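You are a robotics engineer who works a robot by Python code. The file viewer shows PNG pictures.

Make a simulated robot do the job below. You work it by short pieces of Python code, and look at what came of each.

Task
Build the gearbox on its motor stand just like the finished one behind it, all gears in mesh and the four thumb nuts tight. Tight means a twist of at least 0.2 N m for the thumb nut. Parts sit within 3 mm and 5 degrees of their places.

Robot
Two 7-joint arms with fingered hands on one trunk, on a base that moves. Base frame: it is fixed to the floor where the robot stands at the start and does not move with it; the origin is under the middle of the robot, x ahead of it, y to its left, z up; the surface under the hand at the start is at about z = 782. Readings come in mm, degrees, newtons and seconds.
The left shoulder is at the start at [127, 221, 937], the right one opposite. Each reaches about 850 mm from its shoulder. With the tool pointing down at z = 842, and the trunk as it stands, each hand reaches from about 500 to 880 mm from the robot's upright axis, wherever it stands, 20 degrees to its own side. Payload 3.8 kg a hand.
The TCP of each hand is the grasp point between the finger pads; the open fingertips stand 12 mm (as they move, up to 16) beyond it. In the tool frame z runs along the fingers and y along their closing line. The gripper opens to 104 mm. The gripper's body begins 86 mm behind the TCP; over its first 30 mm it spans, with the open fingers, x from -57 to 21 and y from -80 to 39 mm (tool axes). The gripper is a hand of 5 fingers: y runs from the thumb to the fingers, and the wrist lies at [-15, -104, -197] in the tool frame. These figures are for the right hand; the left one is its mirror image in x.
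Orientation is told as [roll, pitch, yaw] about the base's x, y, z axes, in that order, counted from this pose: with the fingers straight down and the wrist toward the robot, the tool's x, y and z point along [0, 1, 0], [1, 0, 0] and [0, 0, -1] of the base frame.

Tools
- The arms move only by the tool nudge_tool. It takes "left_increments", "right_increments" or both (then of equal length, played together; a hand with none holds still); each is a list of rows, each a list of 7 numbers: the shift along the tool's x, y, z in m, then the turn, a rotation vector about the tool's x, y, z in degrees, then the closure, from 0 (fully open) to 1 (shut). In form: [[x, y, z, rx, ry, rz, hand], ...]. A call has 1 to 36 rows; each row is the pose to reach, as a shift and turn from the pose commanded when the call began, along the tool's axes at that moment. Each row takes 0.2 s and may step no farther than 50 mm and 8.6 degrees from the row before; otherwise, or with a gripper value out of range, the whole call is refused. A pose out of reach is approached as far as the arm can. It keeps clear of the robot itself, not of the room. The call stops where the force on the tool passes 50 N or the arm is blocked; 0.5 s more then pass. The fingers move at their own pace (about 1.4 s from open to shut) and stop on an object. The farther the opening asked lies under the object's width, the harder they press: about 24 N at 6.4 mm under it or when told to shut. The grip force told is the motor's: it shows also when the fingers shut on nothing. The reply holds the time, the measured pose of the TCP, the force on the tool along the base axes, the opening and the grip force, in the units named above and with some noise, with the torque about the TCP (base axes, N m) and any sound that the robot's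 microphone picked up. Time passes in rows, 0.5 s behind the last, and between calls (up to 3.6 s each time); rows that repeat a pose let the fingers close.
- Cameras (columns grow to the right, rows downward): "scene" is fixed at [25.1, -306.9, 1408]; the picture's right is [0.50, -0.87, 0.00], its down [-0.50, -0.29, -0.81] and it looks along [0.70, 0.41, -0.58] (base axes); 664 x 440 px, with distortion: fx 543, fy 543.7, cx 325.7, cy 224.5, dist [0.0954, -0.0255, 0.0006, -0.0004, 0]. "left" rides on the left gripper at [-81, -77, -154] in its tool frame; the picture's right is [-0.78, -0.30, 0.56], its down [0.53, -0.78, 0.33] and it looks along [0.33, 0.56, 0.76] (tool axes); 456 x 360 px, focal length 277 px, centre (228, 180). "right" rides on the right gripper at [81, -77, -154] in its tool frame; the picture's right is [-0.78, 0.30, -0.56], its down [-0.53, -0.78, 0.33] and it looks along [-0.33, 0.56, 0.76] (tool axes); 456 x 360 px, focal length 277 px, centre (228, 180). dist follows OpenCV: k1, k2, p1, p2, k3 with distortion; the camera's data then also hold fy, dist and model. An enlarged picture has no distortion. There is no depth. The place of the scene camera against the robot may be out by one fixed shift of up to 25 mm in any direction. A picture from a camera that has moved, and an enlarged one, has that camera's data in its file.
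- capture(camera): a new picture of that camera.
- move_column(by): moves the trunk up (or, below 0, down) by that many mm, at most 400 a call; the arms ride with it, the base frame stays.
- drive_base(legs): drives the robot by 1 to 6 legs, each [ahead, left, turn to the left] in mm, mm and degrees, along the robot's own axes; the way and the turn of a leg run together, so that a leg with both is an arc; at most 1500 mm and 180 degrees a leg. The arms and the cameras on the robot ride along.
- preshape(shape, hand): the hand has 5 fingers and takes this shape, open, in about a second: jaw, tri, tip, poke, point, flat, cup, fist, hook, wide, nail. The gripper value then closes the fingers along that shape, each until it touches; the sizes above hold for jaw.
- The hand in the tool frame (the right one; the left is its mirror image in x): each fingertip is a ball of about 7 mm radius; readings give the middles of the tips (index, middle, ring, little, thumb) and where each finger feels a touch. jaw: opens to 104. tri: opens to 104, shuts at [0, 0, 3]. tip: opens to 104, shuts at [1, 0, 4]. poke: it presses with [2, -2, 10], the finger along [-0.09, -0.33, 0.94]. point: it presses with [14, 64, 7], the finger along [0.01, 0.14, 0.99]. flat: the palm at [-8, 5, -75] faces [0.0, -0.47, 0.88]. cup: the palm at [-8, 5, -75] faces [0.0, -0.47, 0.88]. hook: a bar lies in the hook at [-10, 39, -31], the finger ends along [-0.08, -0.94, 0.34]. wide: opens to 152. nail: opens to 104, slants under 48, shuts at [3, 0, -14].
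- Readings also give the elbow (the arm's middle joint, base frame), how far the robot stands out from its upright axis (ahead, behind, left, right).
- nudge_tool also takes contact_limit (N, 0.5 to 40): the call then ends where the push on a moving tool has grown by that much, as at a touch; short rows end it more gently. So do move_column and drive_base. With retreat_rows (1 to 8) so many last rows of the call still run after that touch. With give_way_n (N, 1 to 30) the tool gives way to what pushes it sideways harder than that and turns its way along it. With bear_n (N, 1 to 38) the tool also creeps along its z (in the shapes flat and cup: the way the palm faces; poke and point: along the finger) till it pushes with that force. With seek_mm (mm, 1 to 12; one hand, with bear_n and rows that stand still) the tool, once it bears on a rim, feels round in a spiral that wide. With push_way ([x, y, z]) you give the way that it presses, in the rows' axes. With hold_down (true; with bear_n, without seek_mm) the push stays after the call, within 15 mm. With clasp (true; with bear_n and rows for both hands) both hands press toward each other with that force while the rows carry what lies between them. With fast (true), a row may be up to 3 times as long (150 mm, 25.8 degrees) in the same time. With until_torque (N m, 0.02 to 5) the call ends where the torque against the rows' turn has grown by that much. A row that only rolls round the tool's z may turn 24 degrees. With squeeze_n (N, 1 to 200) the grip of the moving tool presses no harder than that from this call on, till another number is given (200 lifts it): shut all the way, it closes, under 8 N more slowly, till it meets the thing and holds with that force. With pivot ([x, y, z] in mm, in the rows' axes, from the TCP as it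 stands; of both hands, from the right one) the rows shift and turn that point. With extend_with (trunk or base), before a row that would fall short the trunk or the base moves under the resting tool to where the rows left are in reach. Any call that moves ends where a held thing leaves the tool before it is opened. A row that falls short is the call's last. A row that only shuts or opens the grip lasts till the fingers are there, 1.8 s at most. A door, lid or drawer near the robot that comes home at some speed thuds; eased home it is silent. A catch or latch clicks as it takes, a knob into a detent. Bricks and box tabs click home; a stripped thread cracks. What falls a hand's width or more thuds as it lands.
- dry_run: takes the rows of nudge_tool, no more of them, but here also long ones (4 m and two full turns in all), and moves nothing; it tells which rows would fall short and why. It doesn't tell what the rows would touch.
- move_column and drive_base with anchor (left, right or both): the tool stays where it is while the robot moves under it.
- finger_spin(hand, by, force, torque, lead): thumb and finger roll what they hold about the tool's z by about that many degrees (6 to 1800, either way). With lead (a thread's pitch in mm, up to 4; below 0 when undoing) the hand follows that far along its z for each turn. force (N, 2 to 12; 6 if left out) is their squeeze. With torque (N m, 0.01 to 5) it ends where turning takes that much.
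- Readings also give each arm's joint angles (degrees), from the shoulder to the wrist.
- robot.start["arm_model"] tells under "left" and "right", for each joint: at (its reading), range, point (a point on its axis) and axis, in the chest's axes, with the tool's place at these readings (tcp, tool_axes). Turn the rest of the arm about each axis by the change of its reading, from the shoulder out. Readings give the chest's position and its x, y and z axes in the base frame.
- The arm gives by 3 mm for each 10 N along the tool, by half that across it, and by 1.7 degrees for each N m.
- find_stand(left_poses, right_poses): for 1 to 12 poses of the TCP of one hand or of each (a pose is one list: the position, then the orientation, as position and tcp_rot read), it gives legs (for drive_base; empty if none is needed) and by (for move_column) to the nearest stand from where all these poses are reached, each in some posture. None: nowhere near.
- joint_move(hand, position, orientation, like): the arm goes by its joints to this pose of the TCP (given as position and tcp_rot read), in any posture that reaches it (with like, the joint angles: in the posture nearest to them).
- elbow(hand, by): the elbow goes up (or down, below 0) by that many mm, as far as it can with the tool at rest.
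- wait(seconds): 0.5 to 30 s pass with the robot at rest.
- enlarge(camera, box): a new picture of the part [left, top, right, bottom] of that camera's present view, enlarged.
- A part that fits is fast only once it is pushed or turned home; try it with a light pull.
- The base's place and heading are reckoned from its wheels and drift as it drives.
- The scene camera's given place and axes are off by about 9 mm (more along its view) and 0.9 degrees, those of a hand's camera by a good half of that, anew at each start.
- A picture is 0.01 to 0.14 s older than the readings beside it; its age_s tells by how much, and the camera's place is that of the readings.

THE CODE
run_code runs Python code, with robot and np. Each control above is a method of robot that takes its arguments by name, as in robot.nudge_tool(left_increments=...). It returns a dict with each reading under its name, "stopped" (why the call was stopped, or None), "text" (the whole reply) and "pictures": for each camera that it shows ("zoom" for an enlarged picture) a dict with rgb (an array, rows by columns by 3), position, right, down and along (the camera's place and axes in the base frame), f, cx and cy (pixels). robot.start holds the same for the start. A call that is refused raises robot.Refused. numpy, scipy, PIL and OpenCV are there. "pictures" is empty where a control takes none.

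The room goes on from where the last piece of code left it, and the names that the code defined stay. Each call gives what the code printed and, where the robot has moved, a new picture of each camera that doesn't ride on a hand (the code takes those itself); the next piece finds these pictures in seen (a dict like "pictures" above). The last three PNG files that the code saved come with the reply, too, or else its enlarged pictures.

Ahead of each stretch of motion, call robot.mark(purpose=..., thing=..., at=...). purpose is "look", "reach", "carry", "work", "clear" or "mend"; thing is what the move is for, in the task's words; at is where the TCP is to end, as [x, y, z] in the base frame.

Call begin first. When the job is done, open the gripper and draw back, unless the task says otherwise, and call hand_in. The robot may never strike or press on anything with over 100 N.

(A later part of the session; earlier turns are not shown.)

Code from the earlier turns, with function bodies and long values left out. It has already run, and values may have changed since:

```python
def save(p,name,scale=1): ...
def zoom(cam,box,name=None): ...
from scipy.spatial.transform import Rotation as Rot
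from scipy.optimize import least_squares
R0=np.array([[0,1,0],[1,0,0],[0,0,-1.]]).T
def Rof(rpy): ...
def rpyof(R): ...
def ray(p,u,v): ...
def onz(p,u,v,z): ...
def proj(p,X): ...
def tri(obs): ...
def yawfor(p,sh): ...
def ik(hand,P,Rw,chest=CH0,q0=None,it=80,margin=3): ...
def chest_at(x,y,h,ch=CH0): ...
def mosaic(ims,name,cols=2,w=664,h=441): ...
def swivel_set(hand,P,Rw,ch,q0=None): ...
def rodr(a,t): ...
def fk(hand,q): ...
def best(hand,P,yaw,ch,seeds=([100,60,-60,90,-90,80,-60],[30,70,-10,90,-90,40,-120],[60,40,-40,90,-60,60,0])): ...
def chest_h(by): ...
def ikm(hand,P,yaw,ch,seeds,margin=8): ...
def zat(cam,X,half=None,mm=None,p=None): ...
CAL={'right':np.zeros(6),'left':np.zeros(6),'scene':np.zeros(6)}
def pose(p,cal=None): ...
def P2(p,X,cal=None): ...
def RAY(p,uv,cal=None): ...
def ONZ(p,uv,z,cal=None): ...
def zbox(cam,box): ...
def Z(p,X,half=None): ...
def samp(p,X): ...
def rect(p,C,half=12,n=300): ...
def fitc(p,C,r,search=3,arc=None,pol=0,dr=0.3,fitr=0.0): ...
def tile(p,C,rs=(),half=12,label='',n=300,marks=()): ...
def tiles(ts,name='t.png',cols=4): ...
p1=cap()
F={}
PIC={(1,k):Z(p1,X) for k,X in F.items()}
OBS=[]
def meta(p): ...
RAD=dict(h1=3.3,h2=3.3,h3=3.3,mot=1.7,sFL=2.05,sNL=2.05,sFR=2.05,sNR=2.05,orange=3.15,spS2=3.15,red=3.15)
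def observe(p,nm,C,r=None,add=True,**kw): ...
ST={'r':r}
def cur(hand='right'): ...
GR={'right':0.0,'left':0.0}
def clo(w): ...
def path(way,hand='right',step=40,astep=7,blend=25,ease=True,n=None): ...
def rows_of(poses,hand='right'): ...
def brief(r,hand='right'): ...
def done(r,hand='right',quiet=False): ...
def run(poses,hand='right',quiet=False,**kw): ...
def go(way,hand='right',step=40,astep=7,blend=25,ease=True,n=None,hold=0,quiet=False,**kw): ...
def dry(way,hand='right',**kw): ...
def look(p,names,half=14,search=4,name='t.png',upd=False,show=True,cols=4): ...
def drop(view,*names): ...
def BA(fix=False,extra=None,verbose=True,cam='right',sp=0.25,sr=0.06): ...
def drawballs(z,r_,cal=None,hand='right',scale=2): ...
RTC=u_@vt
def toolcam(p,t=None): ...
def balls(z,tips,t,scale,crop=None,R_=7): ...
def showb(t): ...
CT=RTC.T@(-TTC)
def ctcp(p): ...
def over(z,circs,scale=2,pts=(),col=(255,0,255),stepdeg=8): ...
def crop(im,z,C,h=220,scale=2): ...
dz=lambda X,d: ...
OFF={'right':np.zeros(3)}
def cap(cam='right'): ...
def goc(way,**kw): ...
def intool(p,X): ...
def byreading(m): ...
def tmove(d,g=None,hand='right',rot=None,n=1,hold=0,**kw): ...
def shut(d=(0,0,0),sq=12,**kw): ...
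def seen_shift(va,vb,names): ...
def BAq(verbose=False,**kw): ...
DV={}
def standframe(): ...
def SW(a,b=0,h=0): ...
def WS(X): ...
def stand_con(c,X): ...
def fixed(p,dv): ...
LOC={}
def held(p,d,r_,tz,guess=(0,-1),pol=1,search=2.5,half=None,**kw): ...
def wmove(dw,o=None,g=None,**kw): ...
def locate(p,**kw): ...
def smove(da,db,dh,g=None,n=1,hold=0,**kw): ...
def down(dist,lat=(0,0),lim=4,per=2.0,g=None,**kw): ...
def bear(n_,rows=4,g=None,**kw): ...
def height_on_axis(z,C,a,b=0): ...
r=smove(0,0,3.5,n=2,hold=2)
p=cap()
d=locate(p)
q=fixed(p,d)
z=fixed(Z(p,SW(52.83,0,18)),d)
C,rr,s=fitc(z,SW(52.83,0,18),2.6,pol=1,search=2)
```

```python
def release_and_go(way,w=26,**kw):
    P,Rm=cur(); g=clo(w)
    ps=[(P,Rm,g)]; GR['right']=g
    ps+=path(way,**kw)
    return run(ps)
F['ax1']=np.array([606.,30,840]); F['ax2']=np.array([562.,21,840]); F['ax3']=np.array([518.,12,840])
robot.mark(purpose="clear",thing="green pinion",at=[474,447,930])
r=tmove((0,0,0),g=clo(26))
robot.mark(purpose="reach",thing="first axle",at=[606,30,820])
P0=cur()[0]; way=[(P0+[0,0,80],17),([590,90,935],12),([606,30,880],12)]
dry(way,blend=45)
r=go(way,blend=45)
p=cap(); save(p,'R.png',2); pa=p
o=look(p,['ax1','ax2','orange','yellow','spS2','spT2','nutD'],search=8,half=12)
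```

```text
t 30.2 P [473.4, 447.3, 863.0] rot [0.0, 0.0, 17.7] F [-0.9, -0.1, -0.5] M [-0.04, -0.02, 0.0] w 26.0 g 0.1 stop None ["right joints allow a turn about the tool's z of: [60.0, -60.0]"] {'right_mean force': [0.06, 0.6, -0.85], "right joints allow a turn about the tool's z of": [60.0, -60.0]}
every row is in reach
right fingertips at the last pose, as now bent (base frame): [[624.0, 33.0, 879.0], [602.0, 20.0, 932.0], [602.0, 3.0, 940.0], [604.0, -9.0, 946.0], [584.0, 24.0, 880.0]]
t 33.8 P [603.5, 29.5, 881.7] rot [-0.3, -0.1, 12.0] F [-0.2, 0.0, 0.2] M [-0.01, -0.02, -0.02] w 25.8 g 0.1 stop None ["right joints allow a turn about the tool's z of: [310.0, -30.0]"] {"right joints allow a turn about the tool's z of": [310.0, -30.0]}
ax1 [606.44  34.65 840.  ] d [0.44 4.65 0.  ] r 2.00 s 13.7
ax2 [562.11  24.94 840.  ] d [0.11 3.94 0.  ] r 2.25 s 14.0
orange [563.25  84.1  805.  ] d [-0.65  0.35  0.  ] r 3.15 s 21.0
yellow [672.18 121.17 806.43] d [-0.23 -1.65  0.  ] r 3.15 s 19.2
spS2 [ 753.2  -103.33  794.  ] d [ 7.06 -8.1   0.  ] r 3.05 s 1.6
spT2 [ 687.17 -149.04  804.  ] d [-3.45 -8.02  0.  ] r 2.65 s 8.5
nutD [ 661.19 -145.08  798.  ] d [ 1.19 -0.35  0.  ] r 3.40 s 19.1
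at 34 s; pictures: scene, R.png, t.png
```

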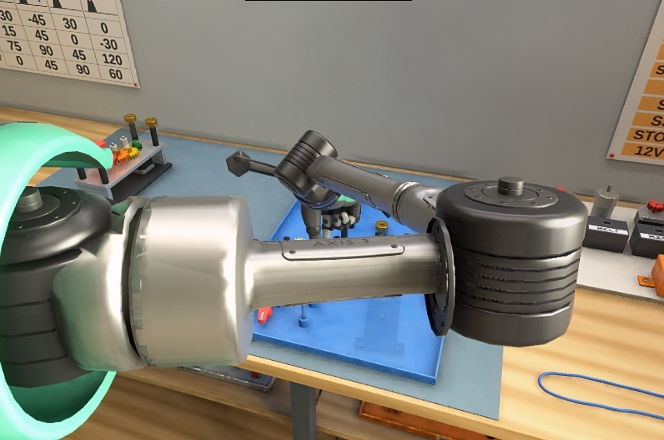

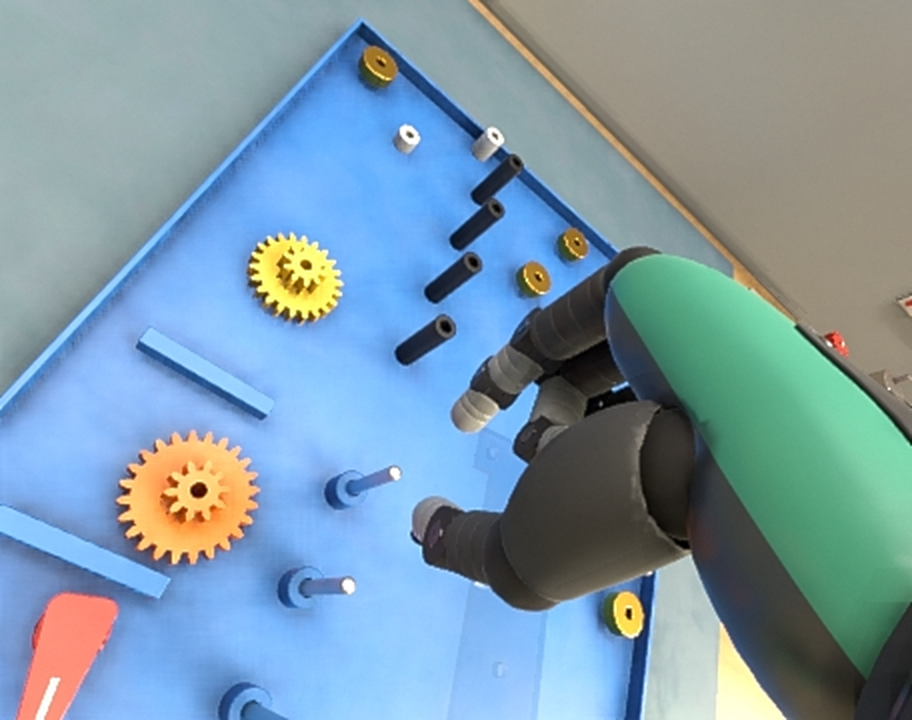

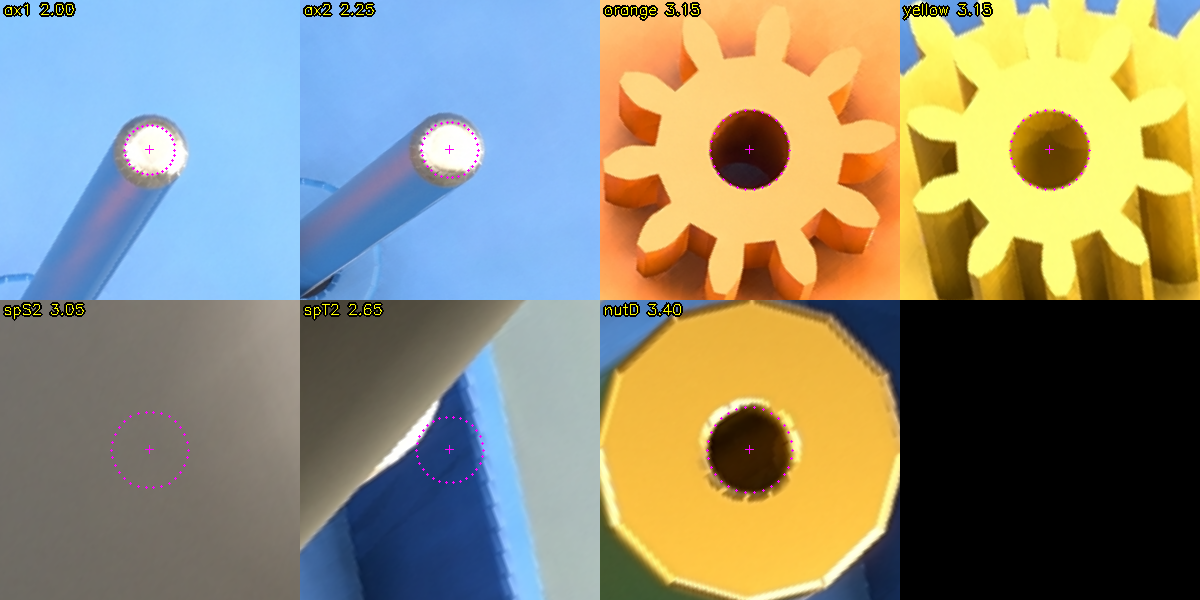

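```python
drop(pa['view'],'spS2','spT2'); F['ax1']=o['ax1']; F['ax2']=o['ax2']
F['sl2']=ONZ(pa,(497/2,206/2),829); F['sl4']=ONZ(pa,(446/2,326/2),829); F['nutB']=ONZ(pa,(577/2,241/2),799.5)
for k,zz in (('sl1',829),('spS1',796),('spT1',805.5)):
    ob=[o_ for o_ in OBS if o_[0]==k][0]; F[k]=ONZ(ob[1],ob[2],zz)
o=look(pa,['nutA','nutB','nutC','spS1','spT1','sl1','sl2','sl3','sl4'],search=4,half=12,cols=5)
X1=ONZ(p1,(551/2,704/2),840); C1,r1,s=observe(PIC[1,'ax1'],'ax1',X1,r=2.2,pol=-1,search=2)
c,X,dv=BAq(extra=stand_con,verbose=True)
z=Z(pa,F['ax1']-[0,0,25],half=45); z=fixed(z,DV[pa['view']])
save(over(z,[(F['ax1']-[0,0,1],3),(F['ax1']-[0,0,41],3),(F['ax1']-[0,0,41],8.5),(F['ax1']-[0,0,53],8.5)],2.5),'z1.png')
```

```text
nutA [832.66 187.63 799.71] d [ 0.06 -1.27  0.  ] r 3.20 s 15.5
nutB [865.68   6.78 799.5 ] d [-1.35 -0.61  0.  ] r 3.20 s 16.0
nutC [804.08  17.14 799.86] d [ 0.02 -1.27  0.  ] r 3.25 s 16.4
spS1 [809.87 142.06 796.  ] d [ 0.52 -0.77  0.  ] r 3.20 s 18.3
spT1 [867.38 104.14 805.5 ] d [ 0.94 -0.52  0.  ] r 3.10 s 18.1
sl1 [829.46  82.32 829.  ] d [-0.39 -1.19  0.  ] r 3.25 s 11.4
sl2 [782.59  72.34 829.  ] d [-1.6  -0.73  0.  ] r 3.25 s 11.8
sl3 [735.6   62.39 829.16] d [-0.19 -1.44  0.  ] r 3.30 s 12.1
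sl4 [688.85  52.4  829.  ] d [-0.31 -0.23  0.  ] r 3.35 s 13.2
cal [ 0.19 -0.31 -0.53 -1.17 -0.09 -1.06] sd [0.1  0.11 0.13 1.8  1.48 2.11] cost 6.6 n 54
   ax1 [604.47  36.96 843.82] sd [1.88 1.45 3.02] 2
   ax2 [562.02  26.04 840.  ] sd [ 4.31  5.54 15.  ] 1
   green [739.27 157.26 803.98] sd [1.36 1.3  2.62] 3
   h1 [482.05 418.97 845.44] sd [1.49 1.36 2.52] 2
   h2 [492.27 386.53 845.44] sd [1.48 1.37 2.52] 2
   h3 [503.12 352.19 845.44] sd [1.47 1.37 2.52] 2
   mot [472.43 449.48 859.2 ] sd [1.5  1.36 2.53] 2
   nutA [832.93 189.16 799.34] sd [1.44 1.35 2.6 ] 5
   nutB [865.44   8.25 799.5 ] sd [22.84  5.8  15.  ] 1
   nutC [804.55  18.37 799.32] sd [1.42 1.51 2.59] 3
   nutD [ 660.2  -142.17  799.58] sd [1.62 1.9  2.71] 2
   orange [562.67  85.31 806.89] sd [1.63 1.3  2.79] 2
   red [849.77 -68.94 820.  ] sd [16.67 14.5  15.  ] 1
   sFL [487.6  487.98 902.83] sd [1.51 1.36 2.51] 2
   sFR [538.69 325.85 902.82] sd [1.44 1.37 2.51] 2
   sNL [437.94 472.33 902.83] sd [1.48 1.35 2.51] 2
   sNR [489.07 310.19 902.83] sd [1.44 1.36 2.51] 2
   sl1 [830.26  83.64 828.37] sd [1.41 1.44 2.56] 2
   sl2 [782.4   73.68 829.  ] sd [20.    2.13 15.  ] 1
   sl3 [736.28  63.57 828.42] sd [1.36 1.37 2.53] 5
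   sl4 [688.71  53.64 829.  ] sd [13.17  3.36 15.  ] 1
   spS1 [809.21 143.39 796.33] sd [1.4  1.36 2.58] 2
   spS2 [745.51 -94.51 794.  ] sd [12.32 14.52 15.  ] 1
   spT1 [865.88 105.55 806.28] sd [1.49 1.45 2.6 ] 2
   spT2 [ 690.93 -140.55  804.  ] sd [ 3.11 20.21 15.  ] 1
   yellow [672.74 122.56 805.33] sd [1.36 1.29 2.53] 3
  worst [('sFL', 1, [0.3, -0.7]), ('mot', 1, [-0.4, 0.5]), ('sFL', 6, [-0.4, 0.5]), ('mot', 6, [0.3, -0.5])]
  views {1: [-0.05, -0.02, 0.04, -0.06, 0.21, -0.3], 2: [-0.01, 0.0, -0.02, 0.05, 0.06, -0.0], 3: [-0.03, -0.0, 0.0, 0.14, 0.67, -0.26], 4: [0.01, 0.03, 0.01, 0.44, -0.01, 0.03], 5: [0.04, -0.01, 0.01, -0.1, -0.46, 0.77], 6: [0.02, 0.02, -0.03, -0.07, -0.01, 0.16], 15: [0.02, -0.02, -0.02, -0.42, -0.42, -0.33]}
at 34 s; pictures: t.png, z1.png
```

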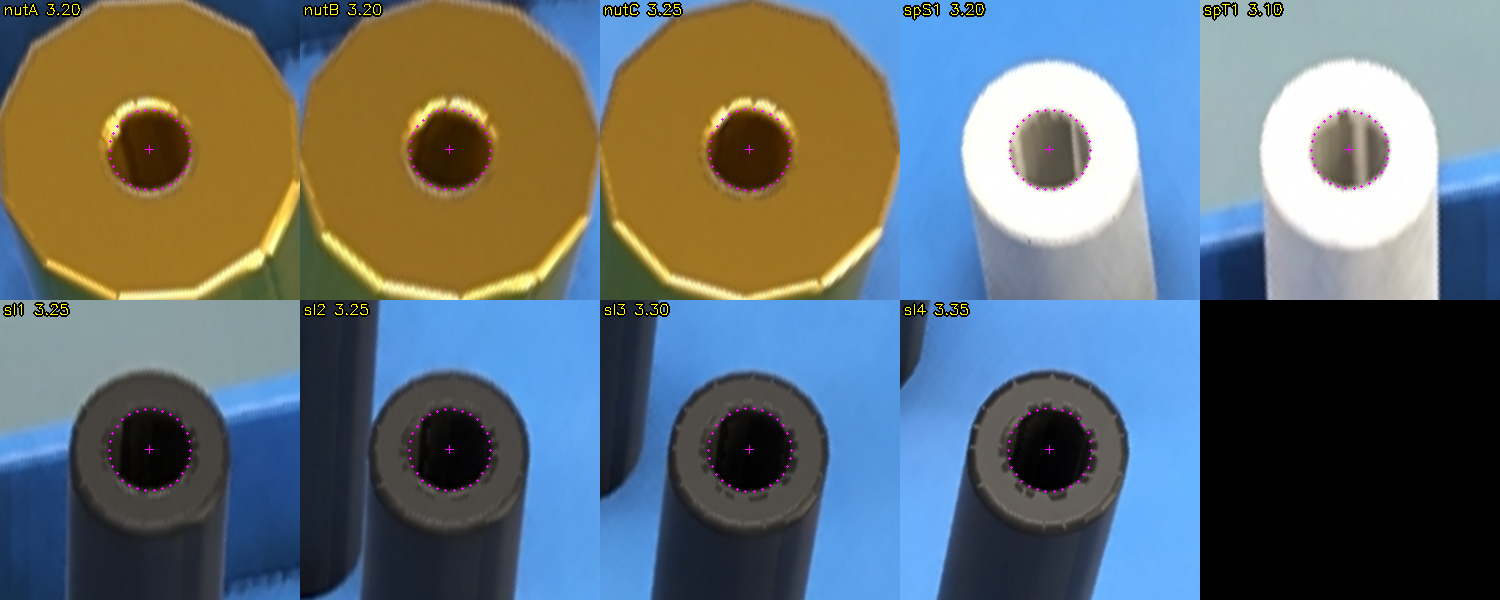

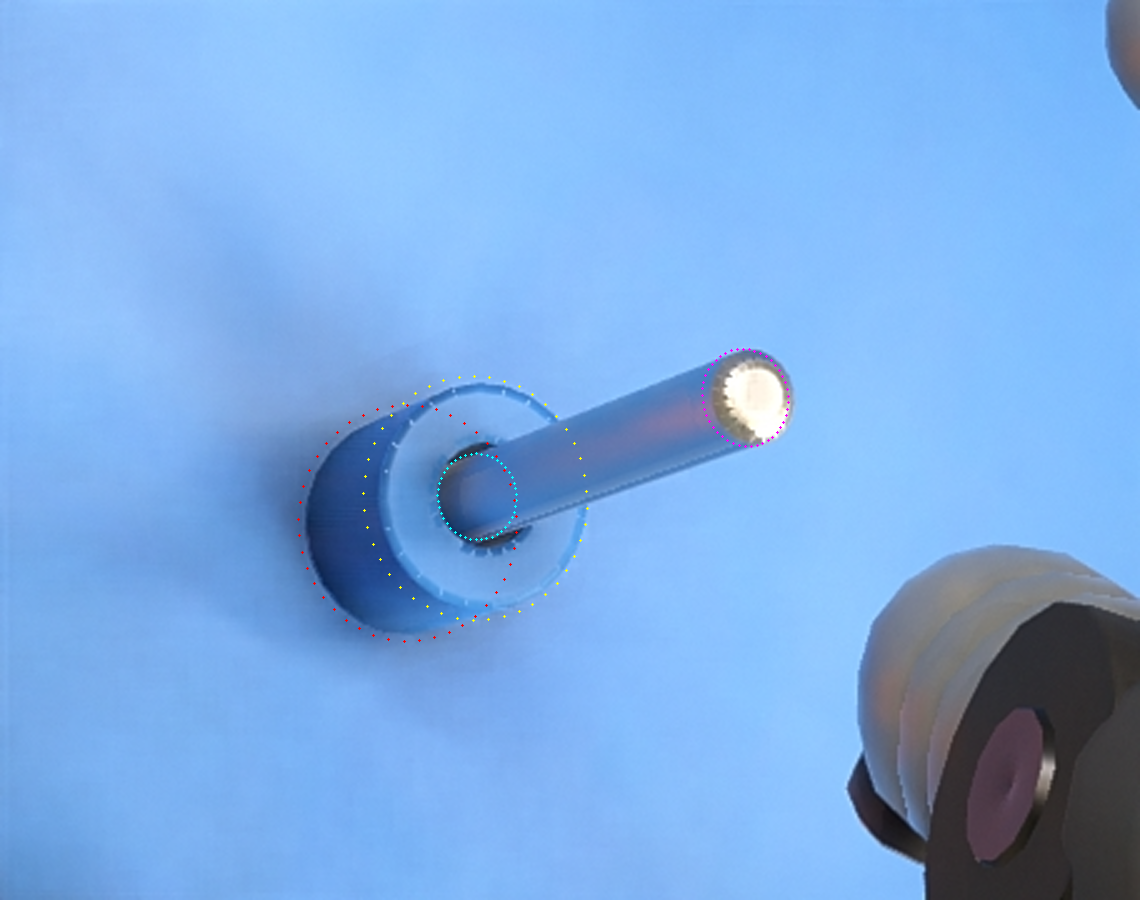

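```python
OBS[:]=[o_ for o_ in OBS if not(o_[0]=='ax1' and o_[1]['view']==1)]
FLOOR=786.5
def retop(k,zz,view=None):
    ob=[o_ for o_ in OBS if o_[0]==k and (view is None or o_[1]['view']==view)][-1]; F[k]=ONZ(ob[1],ob[2],zz,CAL['right']+DV[ob[1]['view']])
for k,zz in dict(sl2=828.4,sl4=828.4,nutB=799.4,spS2=796.3,spT2=806.2,orange=805.4).items(): retop(k,zz)
da=DV[pa['view']]
def holder(p,d,k):
    z=fixed(Z(p,F[k]-[0,0,45],half=38),d); B=F[k].copy(); B[2]=FLOOR
    Cb,rb,s=fitc(z,B,8,search=4,arc=(-80,80),fitr=0.5); 
    Ct,rt,s2=fitc(z,Cb+[0,0,14],rb,search=1.5,arc=(-110,110))
    ob=[o_ for o_ in OBS if o_[0]==k and o_[1]['view']==p['view']][-1]; o,dd=RAY(ob[1],ob[2],CAL['right']+d); t=((Cb-o)[:2]@dd[:2])/(dd[:2]@dd[:2])
    print(k,'foot',Cb,rb,round(s,1),'holder top',Ct,'axle top',o+t*dd); return z,Cb,rb,Ct,o+t*dd
ims=[]
for k in('ax1','ax2'):
    z,Cb,rb,Ct,top=holder(pa,da,k); ims.append(over(z,[(Cb,rb),(Ct,rb)])); F[k]=top
mosaic(ims,'z1.png',2,912,720)
```

```text
ax1 foot [605.99  35.9  786.5 ] 8.05 8.7 holder top [606.22  35.51 800.5 ] axle top [606.04  35.98 840.61]
ax2 foot [564.83  22.14 786.5 ] 8.25 8.1 holder top [564.6  22.7 800.5] axle top [564.9   22.19 829.14]
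at 34 s; pictures: z1.png
```

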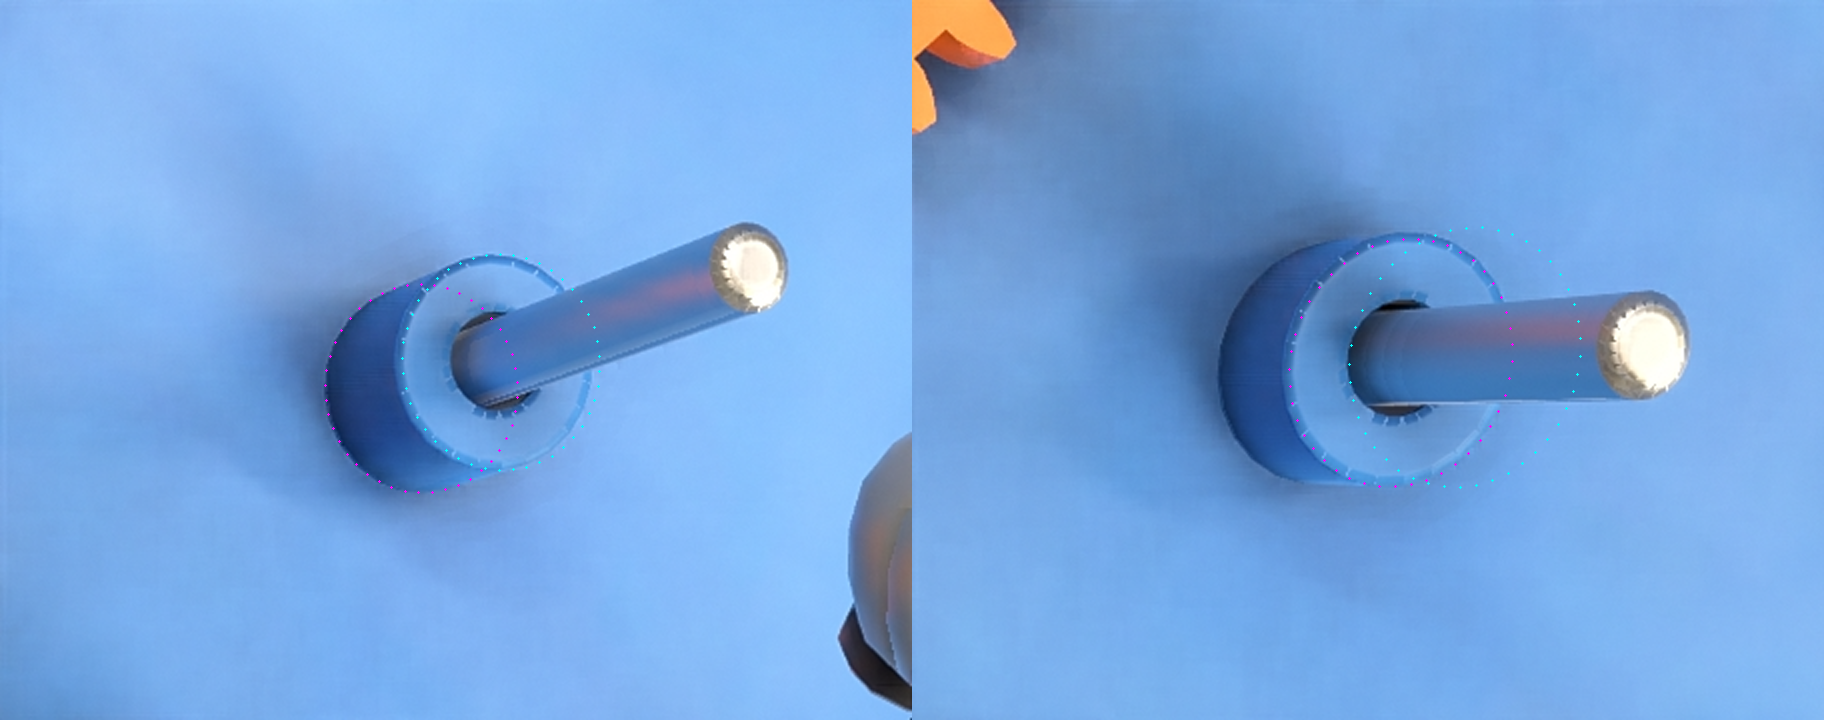

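```python
retop('ax2',840.5); print(F['ax2']); F['ax3']=2*F['ax2']-F['ax1']
TRAY=['nutA','nutB','nutC','nutD','spS1','spT1','sl1','sl2','sl3','sl4','yellow','orange','spS2','spT2','ax1','ax2']
RAD.update({k:3.15 for k in('spS1','spT1','spS2','spT2','yellow','orange')}); RAD.update({k:3.3 for k in('nutA','nutB','nutC','nutD','sl1','sl2','sl3','sl4')})
def locate_g(p,feats,smin=9,search=3,show=False,verbose=True,sr=0.12,sp=1.5,name='loc.png'):
    """feats: name -> (X, r, pol)"""
    obs=[];ts=[]
    for k,(X,r_,pol) in feats.items():
        uv=P2(p,X)
        if not(10<uv[0]<446 and 10<uv[1]<350): continue
        z=Z(p,X); C,rr,s=fitc(z,X,r_,search=search,pol=pol)
        ts.append(tile(z,C,[rr],half=8,label='%s %.0f'%(k,s),n=160))
        if s>=smin: obs.append((k,X,meta(z),P2(z,C)))
    def res(d,det=False):
        e=[]
        for k,X,m,uv in obs: e+=list((P2(m,X,CAL[p['cam']]+d)-uv)/m['f']*np.linalg.norm(X-m['position'])/0.1)
        if det: return np.array(e).reshape(-1,2)*0.1
        return np.r_[e,d[:3]/sr,d[3:]/sp]
    d=least_squares(res,np.zeros(6),loss='cauchy',f_scale=3).x
    d=least_squares(res,d,loss='cauchy',f_scale=2).x
    if verbose: print('locate',d,{o[0]:round(float(np.linalg.norm(e)),2) for o,e in zip(obs,res(d,True))} if obs else 'NONE')
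    if show and ts: tiles(ts,name,8)
    LOC[p['view']]=d; DV[p['view']]=d
    if p['cam']=='right': OFF['right']=np.array(ST['r']['right_position'])-ctcp(fixed(p,d))[0]
    return d
def loc_tray(p,skip=(),**kw):
    kw.setdefault('smin',10.5)
    return locate_g(p,{k:(F[k],RAD[k],-1 if k[:2]=='ax' else 1) for k in TRAY if k not in skip},**kw)
PINCH=np.array([0.3,-0.6,0])
def tcp_for(X,tz,yaw):
    """TCP that puts the point X at tool height tz in the pinch"""
    return np.array(X)-Rof([0,0,yaw])@(PINCH+[0,0,tz])
OFF['right']=np.array(ST['r']['right_position'])-ctcp(fixed(pa,da))[0]
T=tcp_for(F['ax1'],-22,12)
r=goc([(T+[0,0,35],12,clo(22)),(T,12)],step=20,blend=10)
p=cap(); d=loc_tray(p,show=True); q=fixed(p,d); print('axle in tool',intool(q,F['ax1']),intool(q,F['ax1']-[0,0,25]))
save(zbox('right',[185,190,295,300]),'z1.png',2)
```

```text
[561.89  26.21 840.5 ]
t 35.2 P [605.5, 34.0, 818.6] rot [0.1, 0.2, 12.0] F [-0.8, 0.2, -1.3] M [-0.02, 0.02, 0.0] w 21.7 g 0.1 stop None ["right joints allow a turn about the tool's z of: [310.0, -30.0]"] {"right joints allow a turn about the tool's z of": [310.0, -30.0]}
locate [ 0.13 -0.07 -0.05 -0.8   0.57 -0.2 ] {'nutB': 0.06, 'nutC': 0.09, 'spS1': 0.02, 'spT1': 0.05, 'sl1': 0.1, 'sl2': 0.05, 'sl3': 0.05, 'sl4': 0.02, 'yellow': 0.03, 'orange': 0.07, 'ax2': 0.1}
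axle in tool [  0.12  -1.07 -21.34] [ 0.05 -0.95  3.66]
at 35 s; pictures: scene, loc.png, z1.png
```

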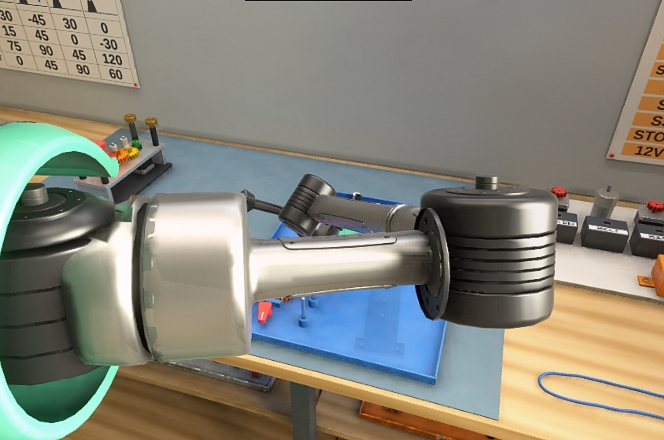

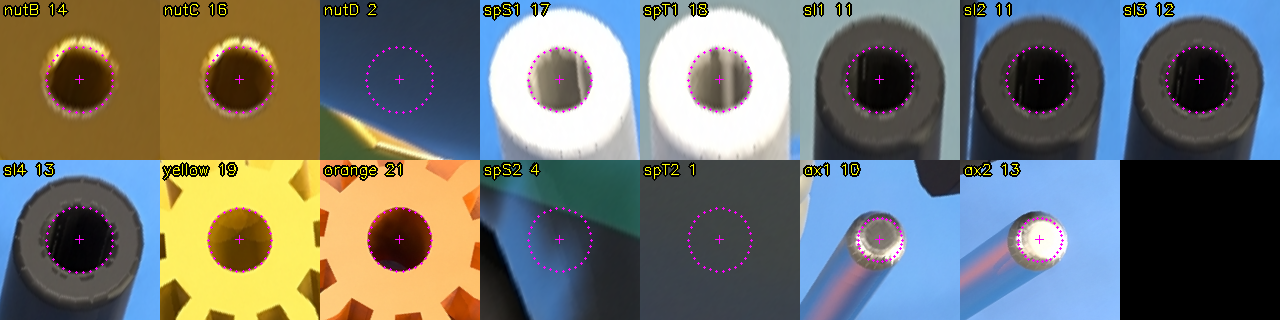

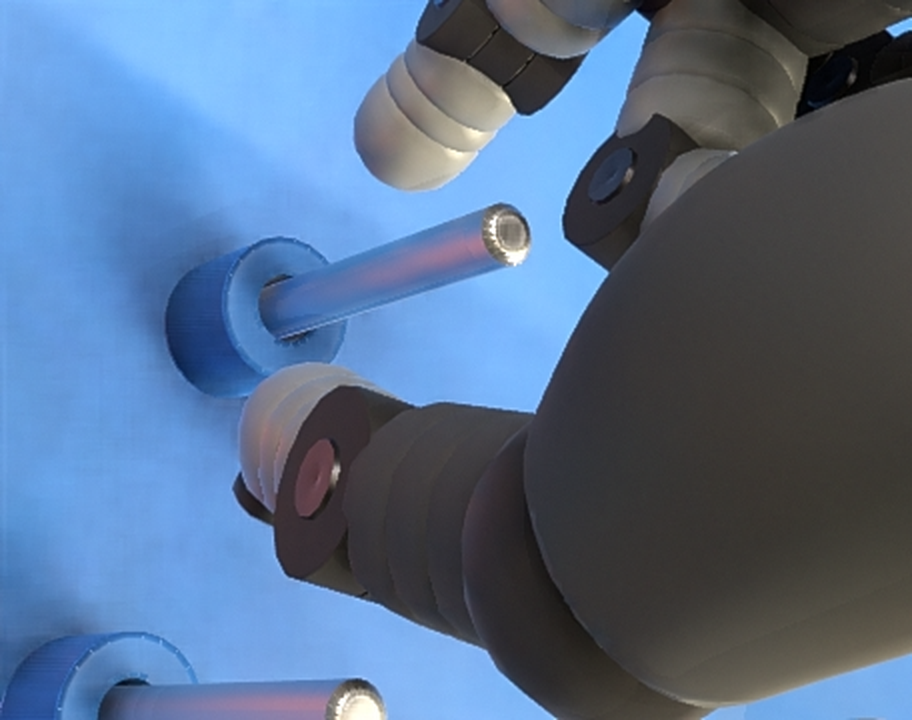

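```python
r=shut(sq=14); print(r['right_fingertips'])
p=cap(); a1=zbox('right',[185,190,295,300])
TZtop=intool(fixed(p,loc_tray(p,skip=['ax1'])),F['ax1']); print(TZtop)
save(a1,'z1.png',2)
```

```text
t 36.5 P [605.5, 33.9, 819.0] rot [0.1, 0.1, 12.0] F [-1.4, -0.2, -0.2] M [0.01, 0.05, 0.02] w 0.5 g 10.2 stop None ["right joints allow a turn about the tool's z of: [310.0, -30.0]"] {'right_mean force': [-0.09, 0.18, 0.36], 'right_touch': [[0.5, 5.1, 4.2], None, None, None, [-0.7, -2.7, 4.1]], "right joints allow a turn about the tool's z of": [310.0, -30.0]}
[[1.2, 7.9, 3.5], [-8.4, -3.1, -50.3], [-25.5, -6.1, -57.8], [-35.9, -7.4, -64.2], [-0.1, -6.8, 2.7]]
locate [ 0.14 -0.02 -0.04 -0.94  0.59  0.14] {'nutB': 0.09, 'nutC': 0.04, 'spS1': 0.05, 'spT1': 0.06, 'sl1': 0.14, 'sl2': 0.04, 'sl3': 0.1, 'sl4': 0.11, 'yellow': 0.03, 'orange': 0.14, 'ax2': 0.47}
[  0.24  -1.25 -21.14]
at 37 s; pictures: scene, z1.png
```

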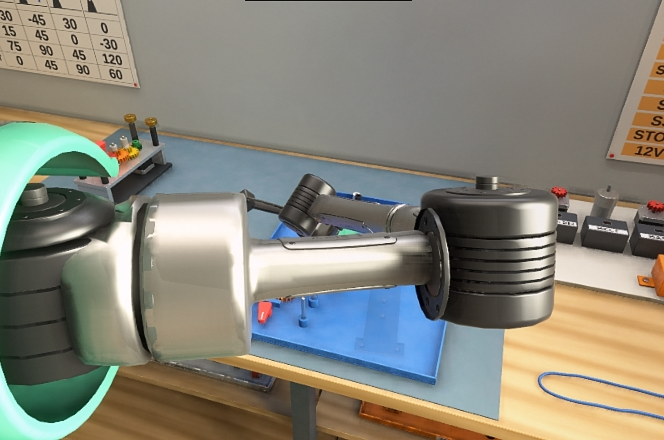

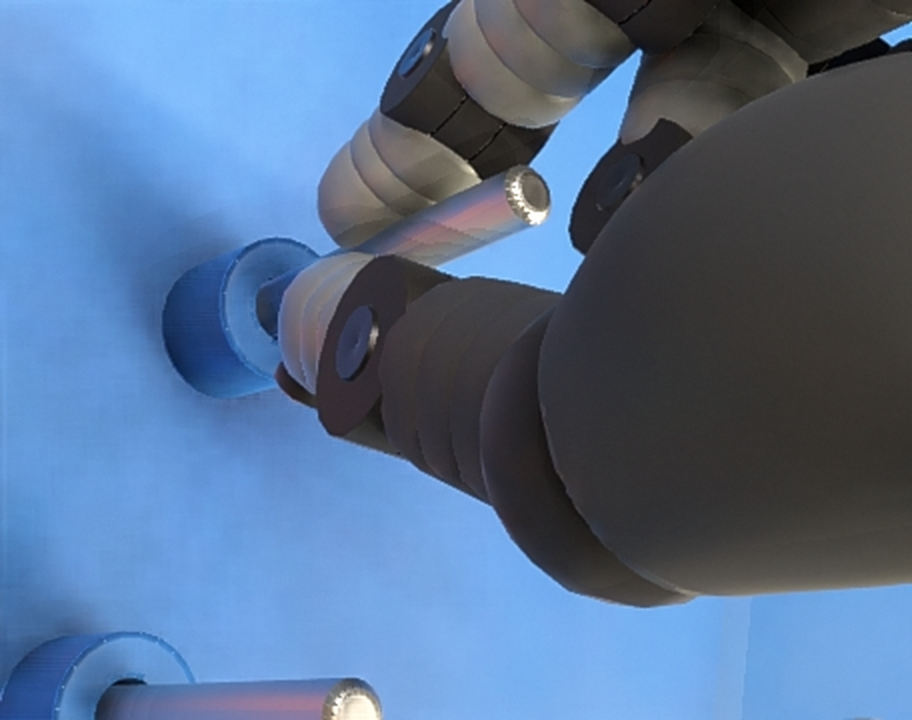

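```python
TRAY.remove('ax1')
robot.mark(purpose="carry",thing="first axle into the hole next to the motor",at=SW(20.83,0,25).tolist())
P0=cur()[0]; H=SW(20.83,0,100)
r=goc([(P0-OFF['right']+[0,0,60],12),([570,200,950],15),(H,17.5)],blend=35)
p=cap(); d=locate(p,show=True); pb=p
a2=zbox('right',[185,190,295,300]); save(a2,'z1.png',2); print(r['right_fingertips'])
```

```text
t 40.3 P [484.3, 413.6, 945.9] rot [0.1, 0.2, 17.5] F [-0.5, 0.3, -0.7] M [-0.01, -0.04, 0.02] w 2.5 g 6.2 stop None ["right joints allow a turn about the tool's z of: [90.0, -60.0]"] {'right_touch': [[-0.3, 4.3, 3.1], None, None, None, [-0.9, -2.3, 2.4]], "right joints allow a turn about the tool's z of": [90.0, -60.0]}
locate [ 0.03  0.07  0.1   1.16 -0.74  0.79] {'sFL': 0.03, 'sNL': 0.01, 'sNR': 0.02, 'h1': 0.03, 'h2': 0.01, 'h3': 0.02}
[[1.1, 8.6, 3.8], [-8.5, -1.9, -58.6], [-25.2, -4.7, -64.6], [-36.9, -5.7, -70.4], [-0.1, -6.8, 2.7]]
at 40 s; pictures: scene, loc.png, z1.png
```

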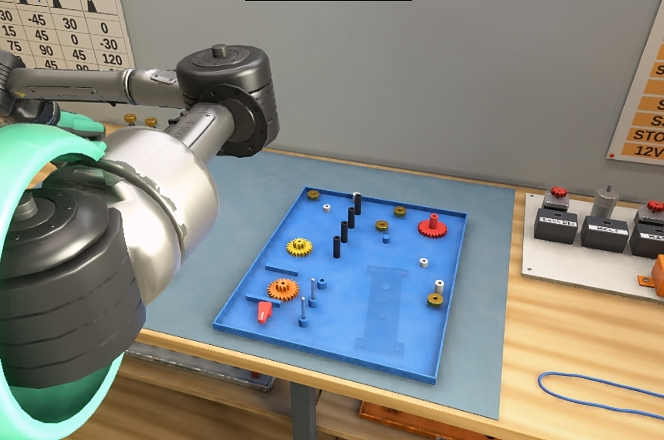

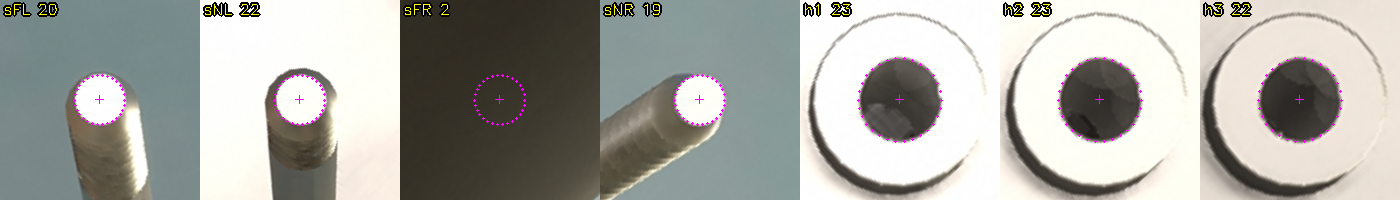

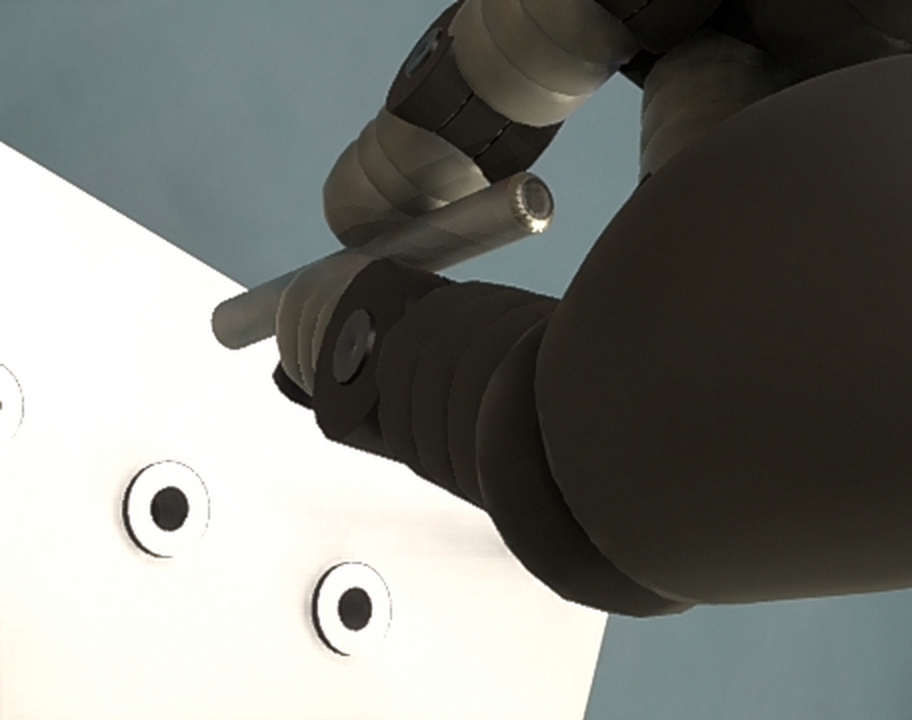

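```python
def toolpic(z):
    """picture posed in a frame that is the tool frame turned upright: (X=tool y, Y=tool x, Z=-tool z)"""
    Rc=Rot.from_rotvec(CAL['right'][:3],degrees=True).as_matrix()   # true camera axes in the given camera axes
    Rtc=RTC@Rc; o=-Rtc@CT
    M=R0; q=dict(z); q.update(position=M@o,right=M@Rtc[:,0],down=M@Rtc[:,1],along=M@Rtc[:,2],cam='tool'); return q
def rod(p,d,tz_top,L,r_,ch=0.8,gt=(0,3),gb=(0,-1),rtop=None,name='z1.png',search=3.5,poltop=0):
    """top and bottom of a held upright rod, world frame"""
    q=fixed(p,d); T,Rt=ctcp(q)
    Xt=T+Rt@np.array([gt[0],gt[1],tz_top+(ch if rtop is None else 0)]); Xb=T+Rt@np.array([gb[0],gb[1],tz_top+L-ch])
    zt=fixed(Z(p,Xt),d); zb=fixed(Z(p,Xb),d)
    if rtop is None: Ct,_,s1=fitc(zt,Xt,r_,search=search,arc=(80,280))
    else: Ct,_,s1=fitc(zt,Xt,rtop,search=search,pol=poltop)
    Cb,_,s2=fitc(zb,Xb,r_,search=search,arc=(-100,100))
    tiles([tile(zt,Ct,[rtop or r_],half=r_+4,label='top %.0f'%s1),tile(zb,Cb,[r_],half=r_+4,label='bottom %.0f'%s2)],name)
    ax=(Ct-Cb)/np.linalg.norm(Ct-Cb); 
    print('tool top',Rt.T@(Ct-T),'bottom',Rt.T@(Cb-T),'| stand top',WS(Ct),'bottom',WS(Cb),'lean(a,b) deg',np.degrees((WS(Ct)-WS(Cb))[:2]/np.linalg.norm(Ct-Cb)))
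    return Ct,Cb-ax*ch,ax,T
Ct,Cb,ax,T=rod(pb,d,-21.1,54,3.0)
```

```text
tool top [ -1.94   3.75 -20.31] bottom [-0.48 -0.26 32.09] | stand top [ 16.54   6.09 121.83] bottom [18.13  1.79 69.46] lean(a,b) deg [-1.74  4.69]
at 40 s; pictures: z1.png
```

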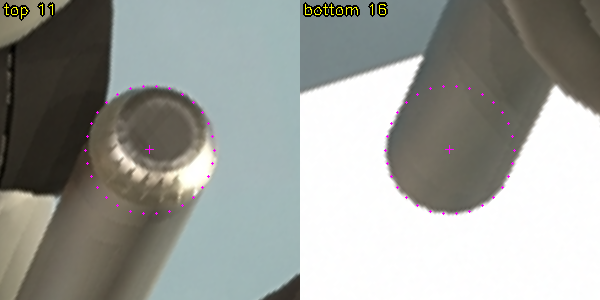

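```python
def place_rod(Cb,ax,T,target,frac=1.0,**kw):
    rv=np.cross(ax,[0,0,1.]); Rc=Rot.from_rotvec(rv/max(np.linalg.norm(rv),1e-9)*np.arcsin(np.linalg.norm(rv))*frac).as_matrix()
    Tn=np.array(target)-Rc@(Cb-T); P,Rm=cur()
    return go([(P+(Tn-T),Rc@Rm)],**kw)
r=place_rod(Cb,ax,T,SW(20.83,0,3.5),step=20)
p=cap(); d=locate(p,show=True)
Ct,Cb,ax,T=rod(p,d,-21.1,54,3.0,ch=1.0,gt=(-2,3.8),gb=(-0.5,-0.3),search=2)
save(zbox('right',[170,190,290,300]),'z2.png',2)
```

```text
t 42.1 P [479.0, 416.1, 880.7] rot [-1.7, -4.6, 17.6] F [-0.5, -0.1, -0.1] M [-0.01, 0.02, 0.04] w 2.5 g 6.0 stop None ["right joints allow a turn about the tool's z of: [90.0, -70.0]"] {'right_touch': [[-0.3, 4.4, 3.1], None, None, None, [-1.1, -2.3, 2.9]], "right joints allow a turn about the tool's z of": [90.0, -70.0]}
locate [-0.15  0.09  0.04  1.16 -0.9   1.8 ] {'sFL': 0.08, 'sNL': 0.06, 'sNR': 0.03, 'h1': 0.04}
tool top [ -2.24   4.05 -20.07] bottom [-0.37 -0.33 31.89] | stand top [19.69 -0.01 55.71] bottom [19.91 -0.43  3.53] lean(a,b) deg [-0.23  0.46]
at 42 s; pictures: scene, loc.png, z1.png, z2.png
```

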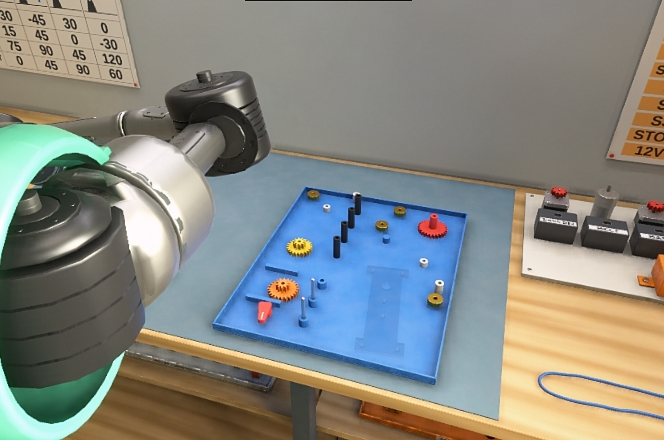

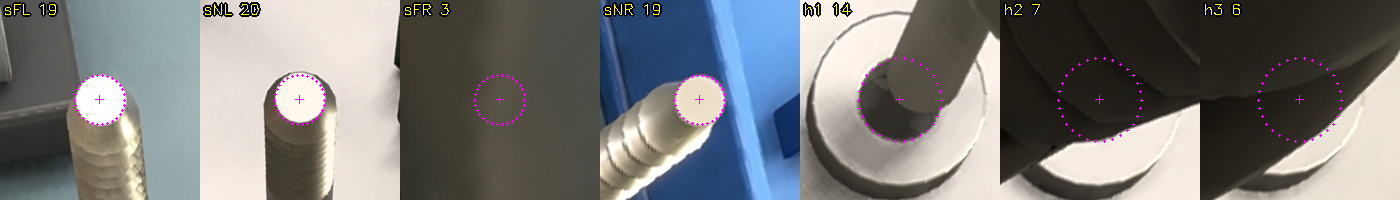

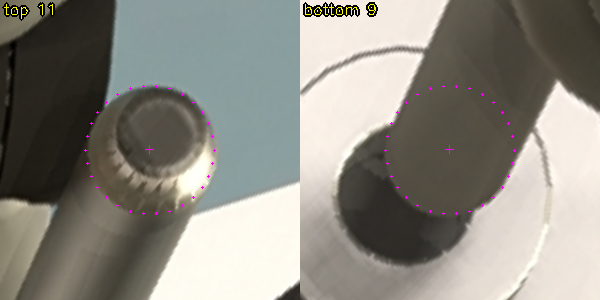

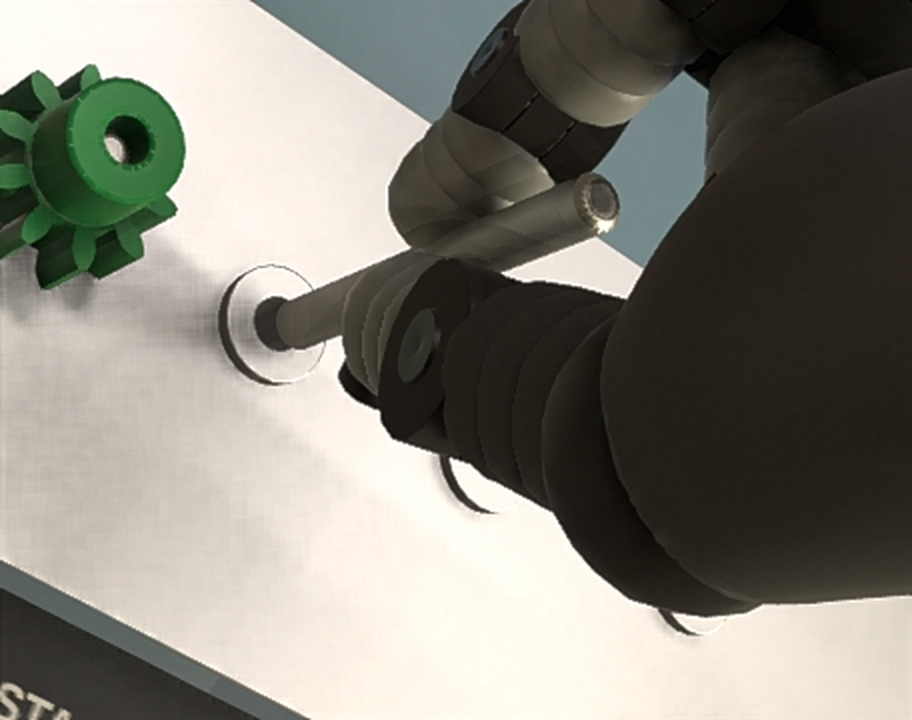

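```python
e=np.array([20.83,0,0])-WS(Cb)
r=down(15,(e[0],e[1]),lim=3.5,per=1.2)
p=cap(); d=locate(p)
def toprod(p,d,a,b,hg,r_=3.0,ch=1.0):
    z=fixed(Z(p,SW(a,b,hg)),d); C,_,s=fitc(z,SW(a,b,hg-ch),r_,search=4,arc=(80,280)); h=height_on_axis(z,C,a,b); print('top on axis',h+[0,0,ch],round(s,1)); return tile(z,C,[r_],half=8)
q=fixed(p,d); print('tcp',WS(ctcp(q)[0])); t1=toprod(p,d,20.83,0,WS(ctcp(q)[0])[2]+21.1)
save(zbox('right',[170,190,290,300]),'z2.png',2)
```

```text
t 45.4 P [479.3, 417.4, 866.9] rot [-1.7, -4.6, 17.6] F [1.2, -0.4, 0.7] M [0.01, -0.02, -0.01] w 2.0 g 9.6 stop stopped in row 13 (right hand): the force on the tool changed by as much as was asked; the commanded pose now lies on the row's line, as far along as the tool got ["right joints allow a turn about the tool's z of: [90.0, -70.0]", 'heard: snap', "stopped in row 13 (right hand): the force on the tool changed by as much as was asked; the commanded pose now lies on the row's line, as far along as the tool got"] {'right_touch': [[-0.2, 4.2, 3.7], None, None, None, [-1.1, -0.6, 3.3]], "right joints allow a turn about the tool's z of": [90.0, -70.0]}
locate [-0.07 -0.   -0.    0.65 -0.54  0.74] {'sFL': 0.01, 'sNL': 0.02, 'h1': 0.01}
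tcp [22.44 -1.71 21.93]
top on axis [20.85  0.02 45.34] 11.9
at 45 s; pictures: scene, z2.png
```

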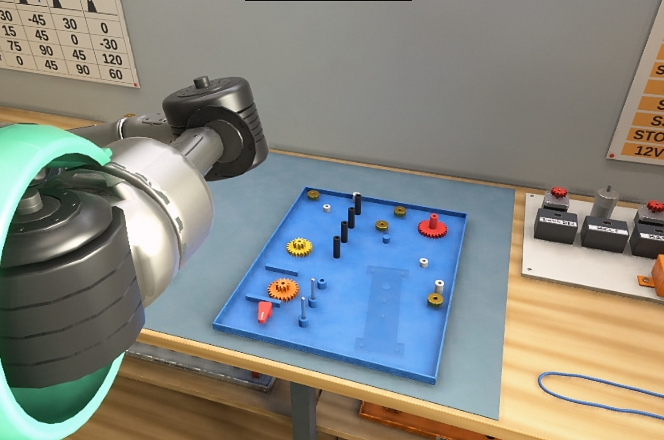

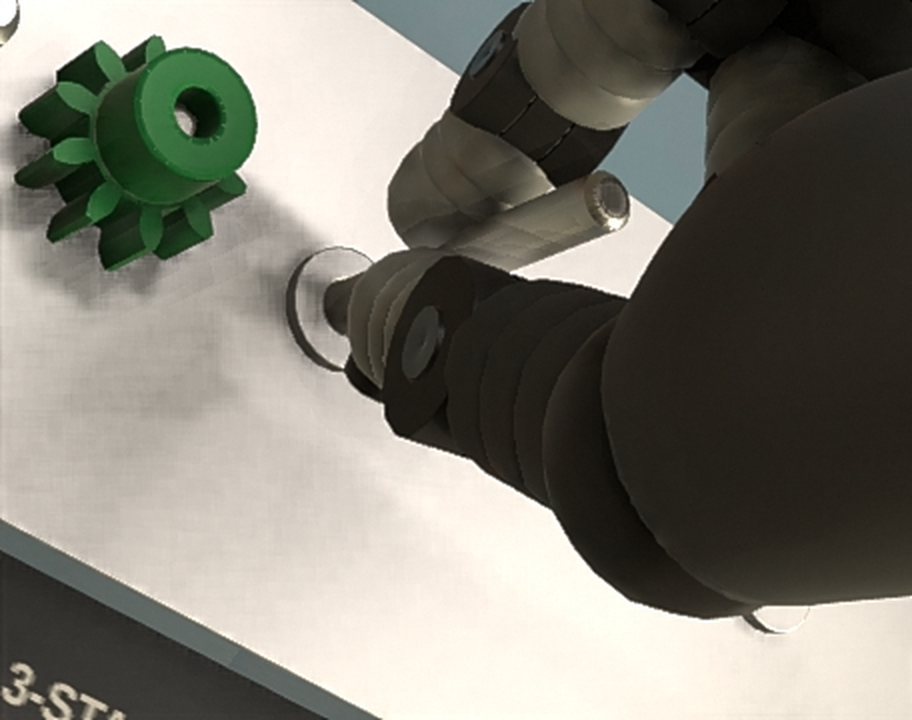

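```python
robot.mark(purpose="work",thing="first axle (light pull)",at=(cur()[0]+[0,0,1]).tolist())
r=smove(0,0,3.5,n=2,hold=2)
p=cap(); d=locate(p); q=fixed(p,d); print('tcp',WS(ctcp(q)[0])); t1=toprod(p,d,20.83,0,45.3)
```

```text
t 46.7 P [477.2, 417.5, 867.6] rot [-1.7, -4.5, 17.6] F [0.3, 2.0, -4.3] M [0.03, 0.0, 0.02] w 1.3 g 13.6 stop None ["right joints allow a turn about the tool's z of: [90.0, -70.0]"] {'right_mean force': [1.06, 0.21, -4.19], 'right_touch': [[-0.9, 4.3, 4.1], None, None, None, [-1.1, -1.6, 2.4]], "right joints allow a turn about the tool's z of": [90.0, -70.0]}
locate [-0.11  0.05 -0.08  1.25 -0.89  0.2 ] {'sFL': 0.03, 'sNL': 0.04, 'h1': 0.03}
tcp [23.53 -1.96 23.79]
top on axis [20.73 -0.1  45.35] 13.1
at 47 s; pictures: scene, 348_zoom.png, 349_zoom.png, 350_zoom.png
```

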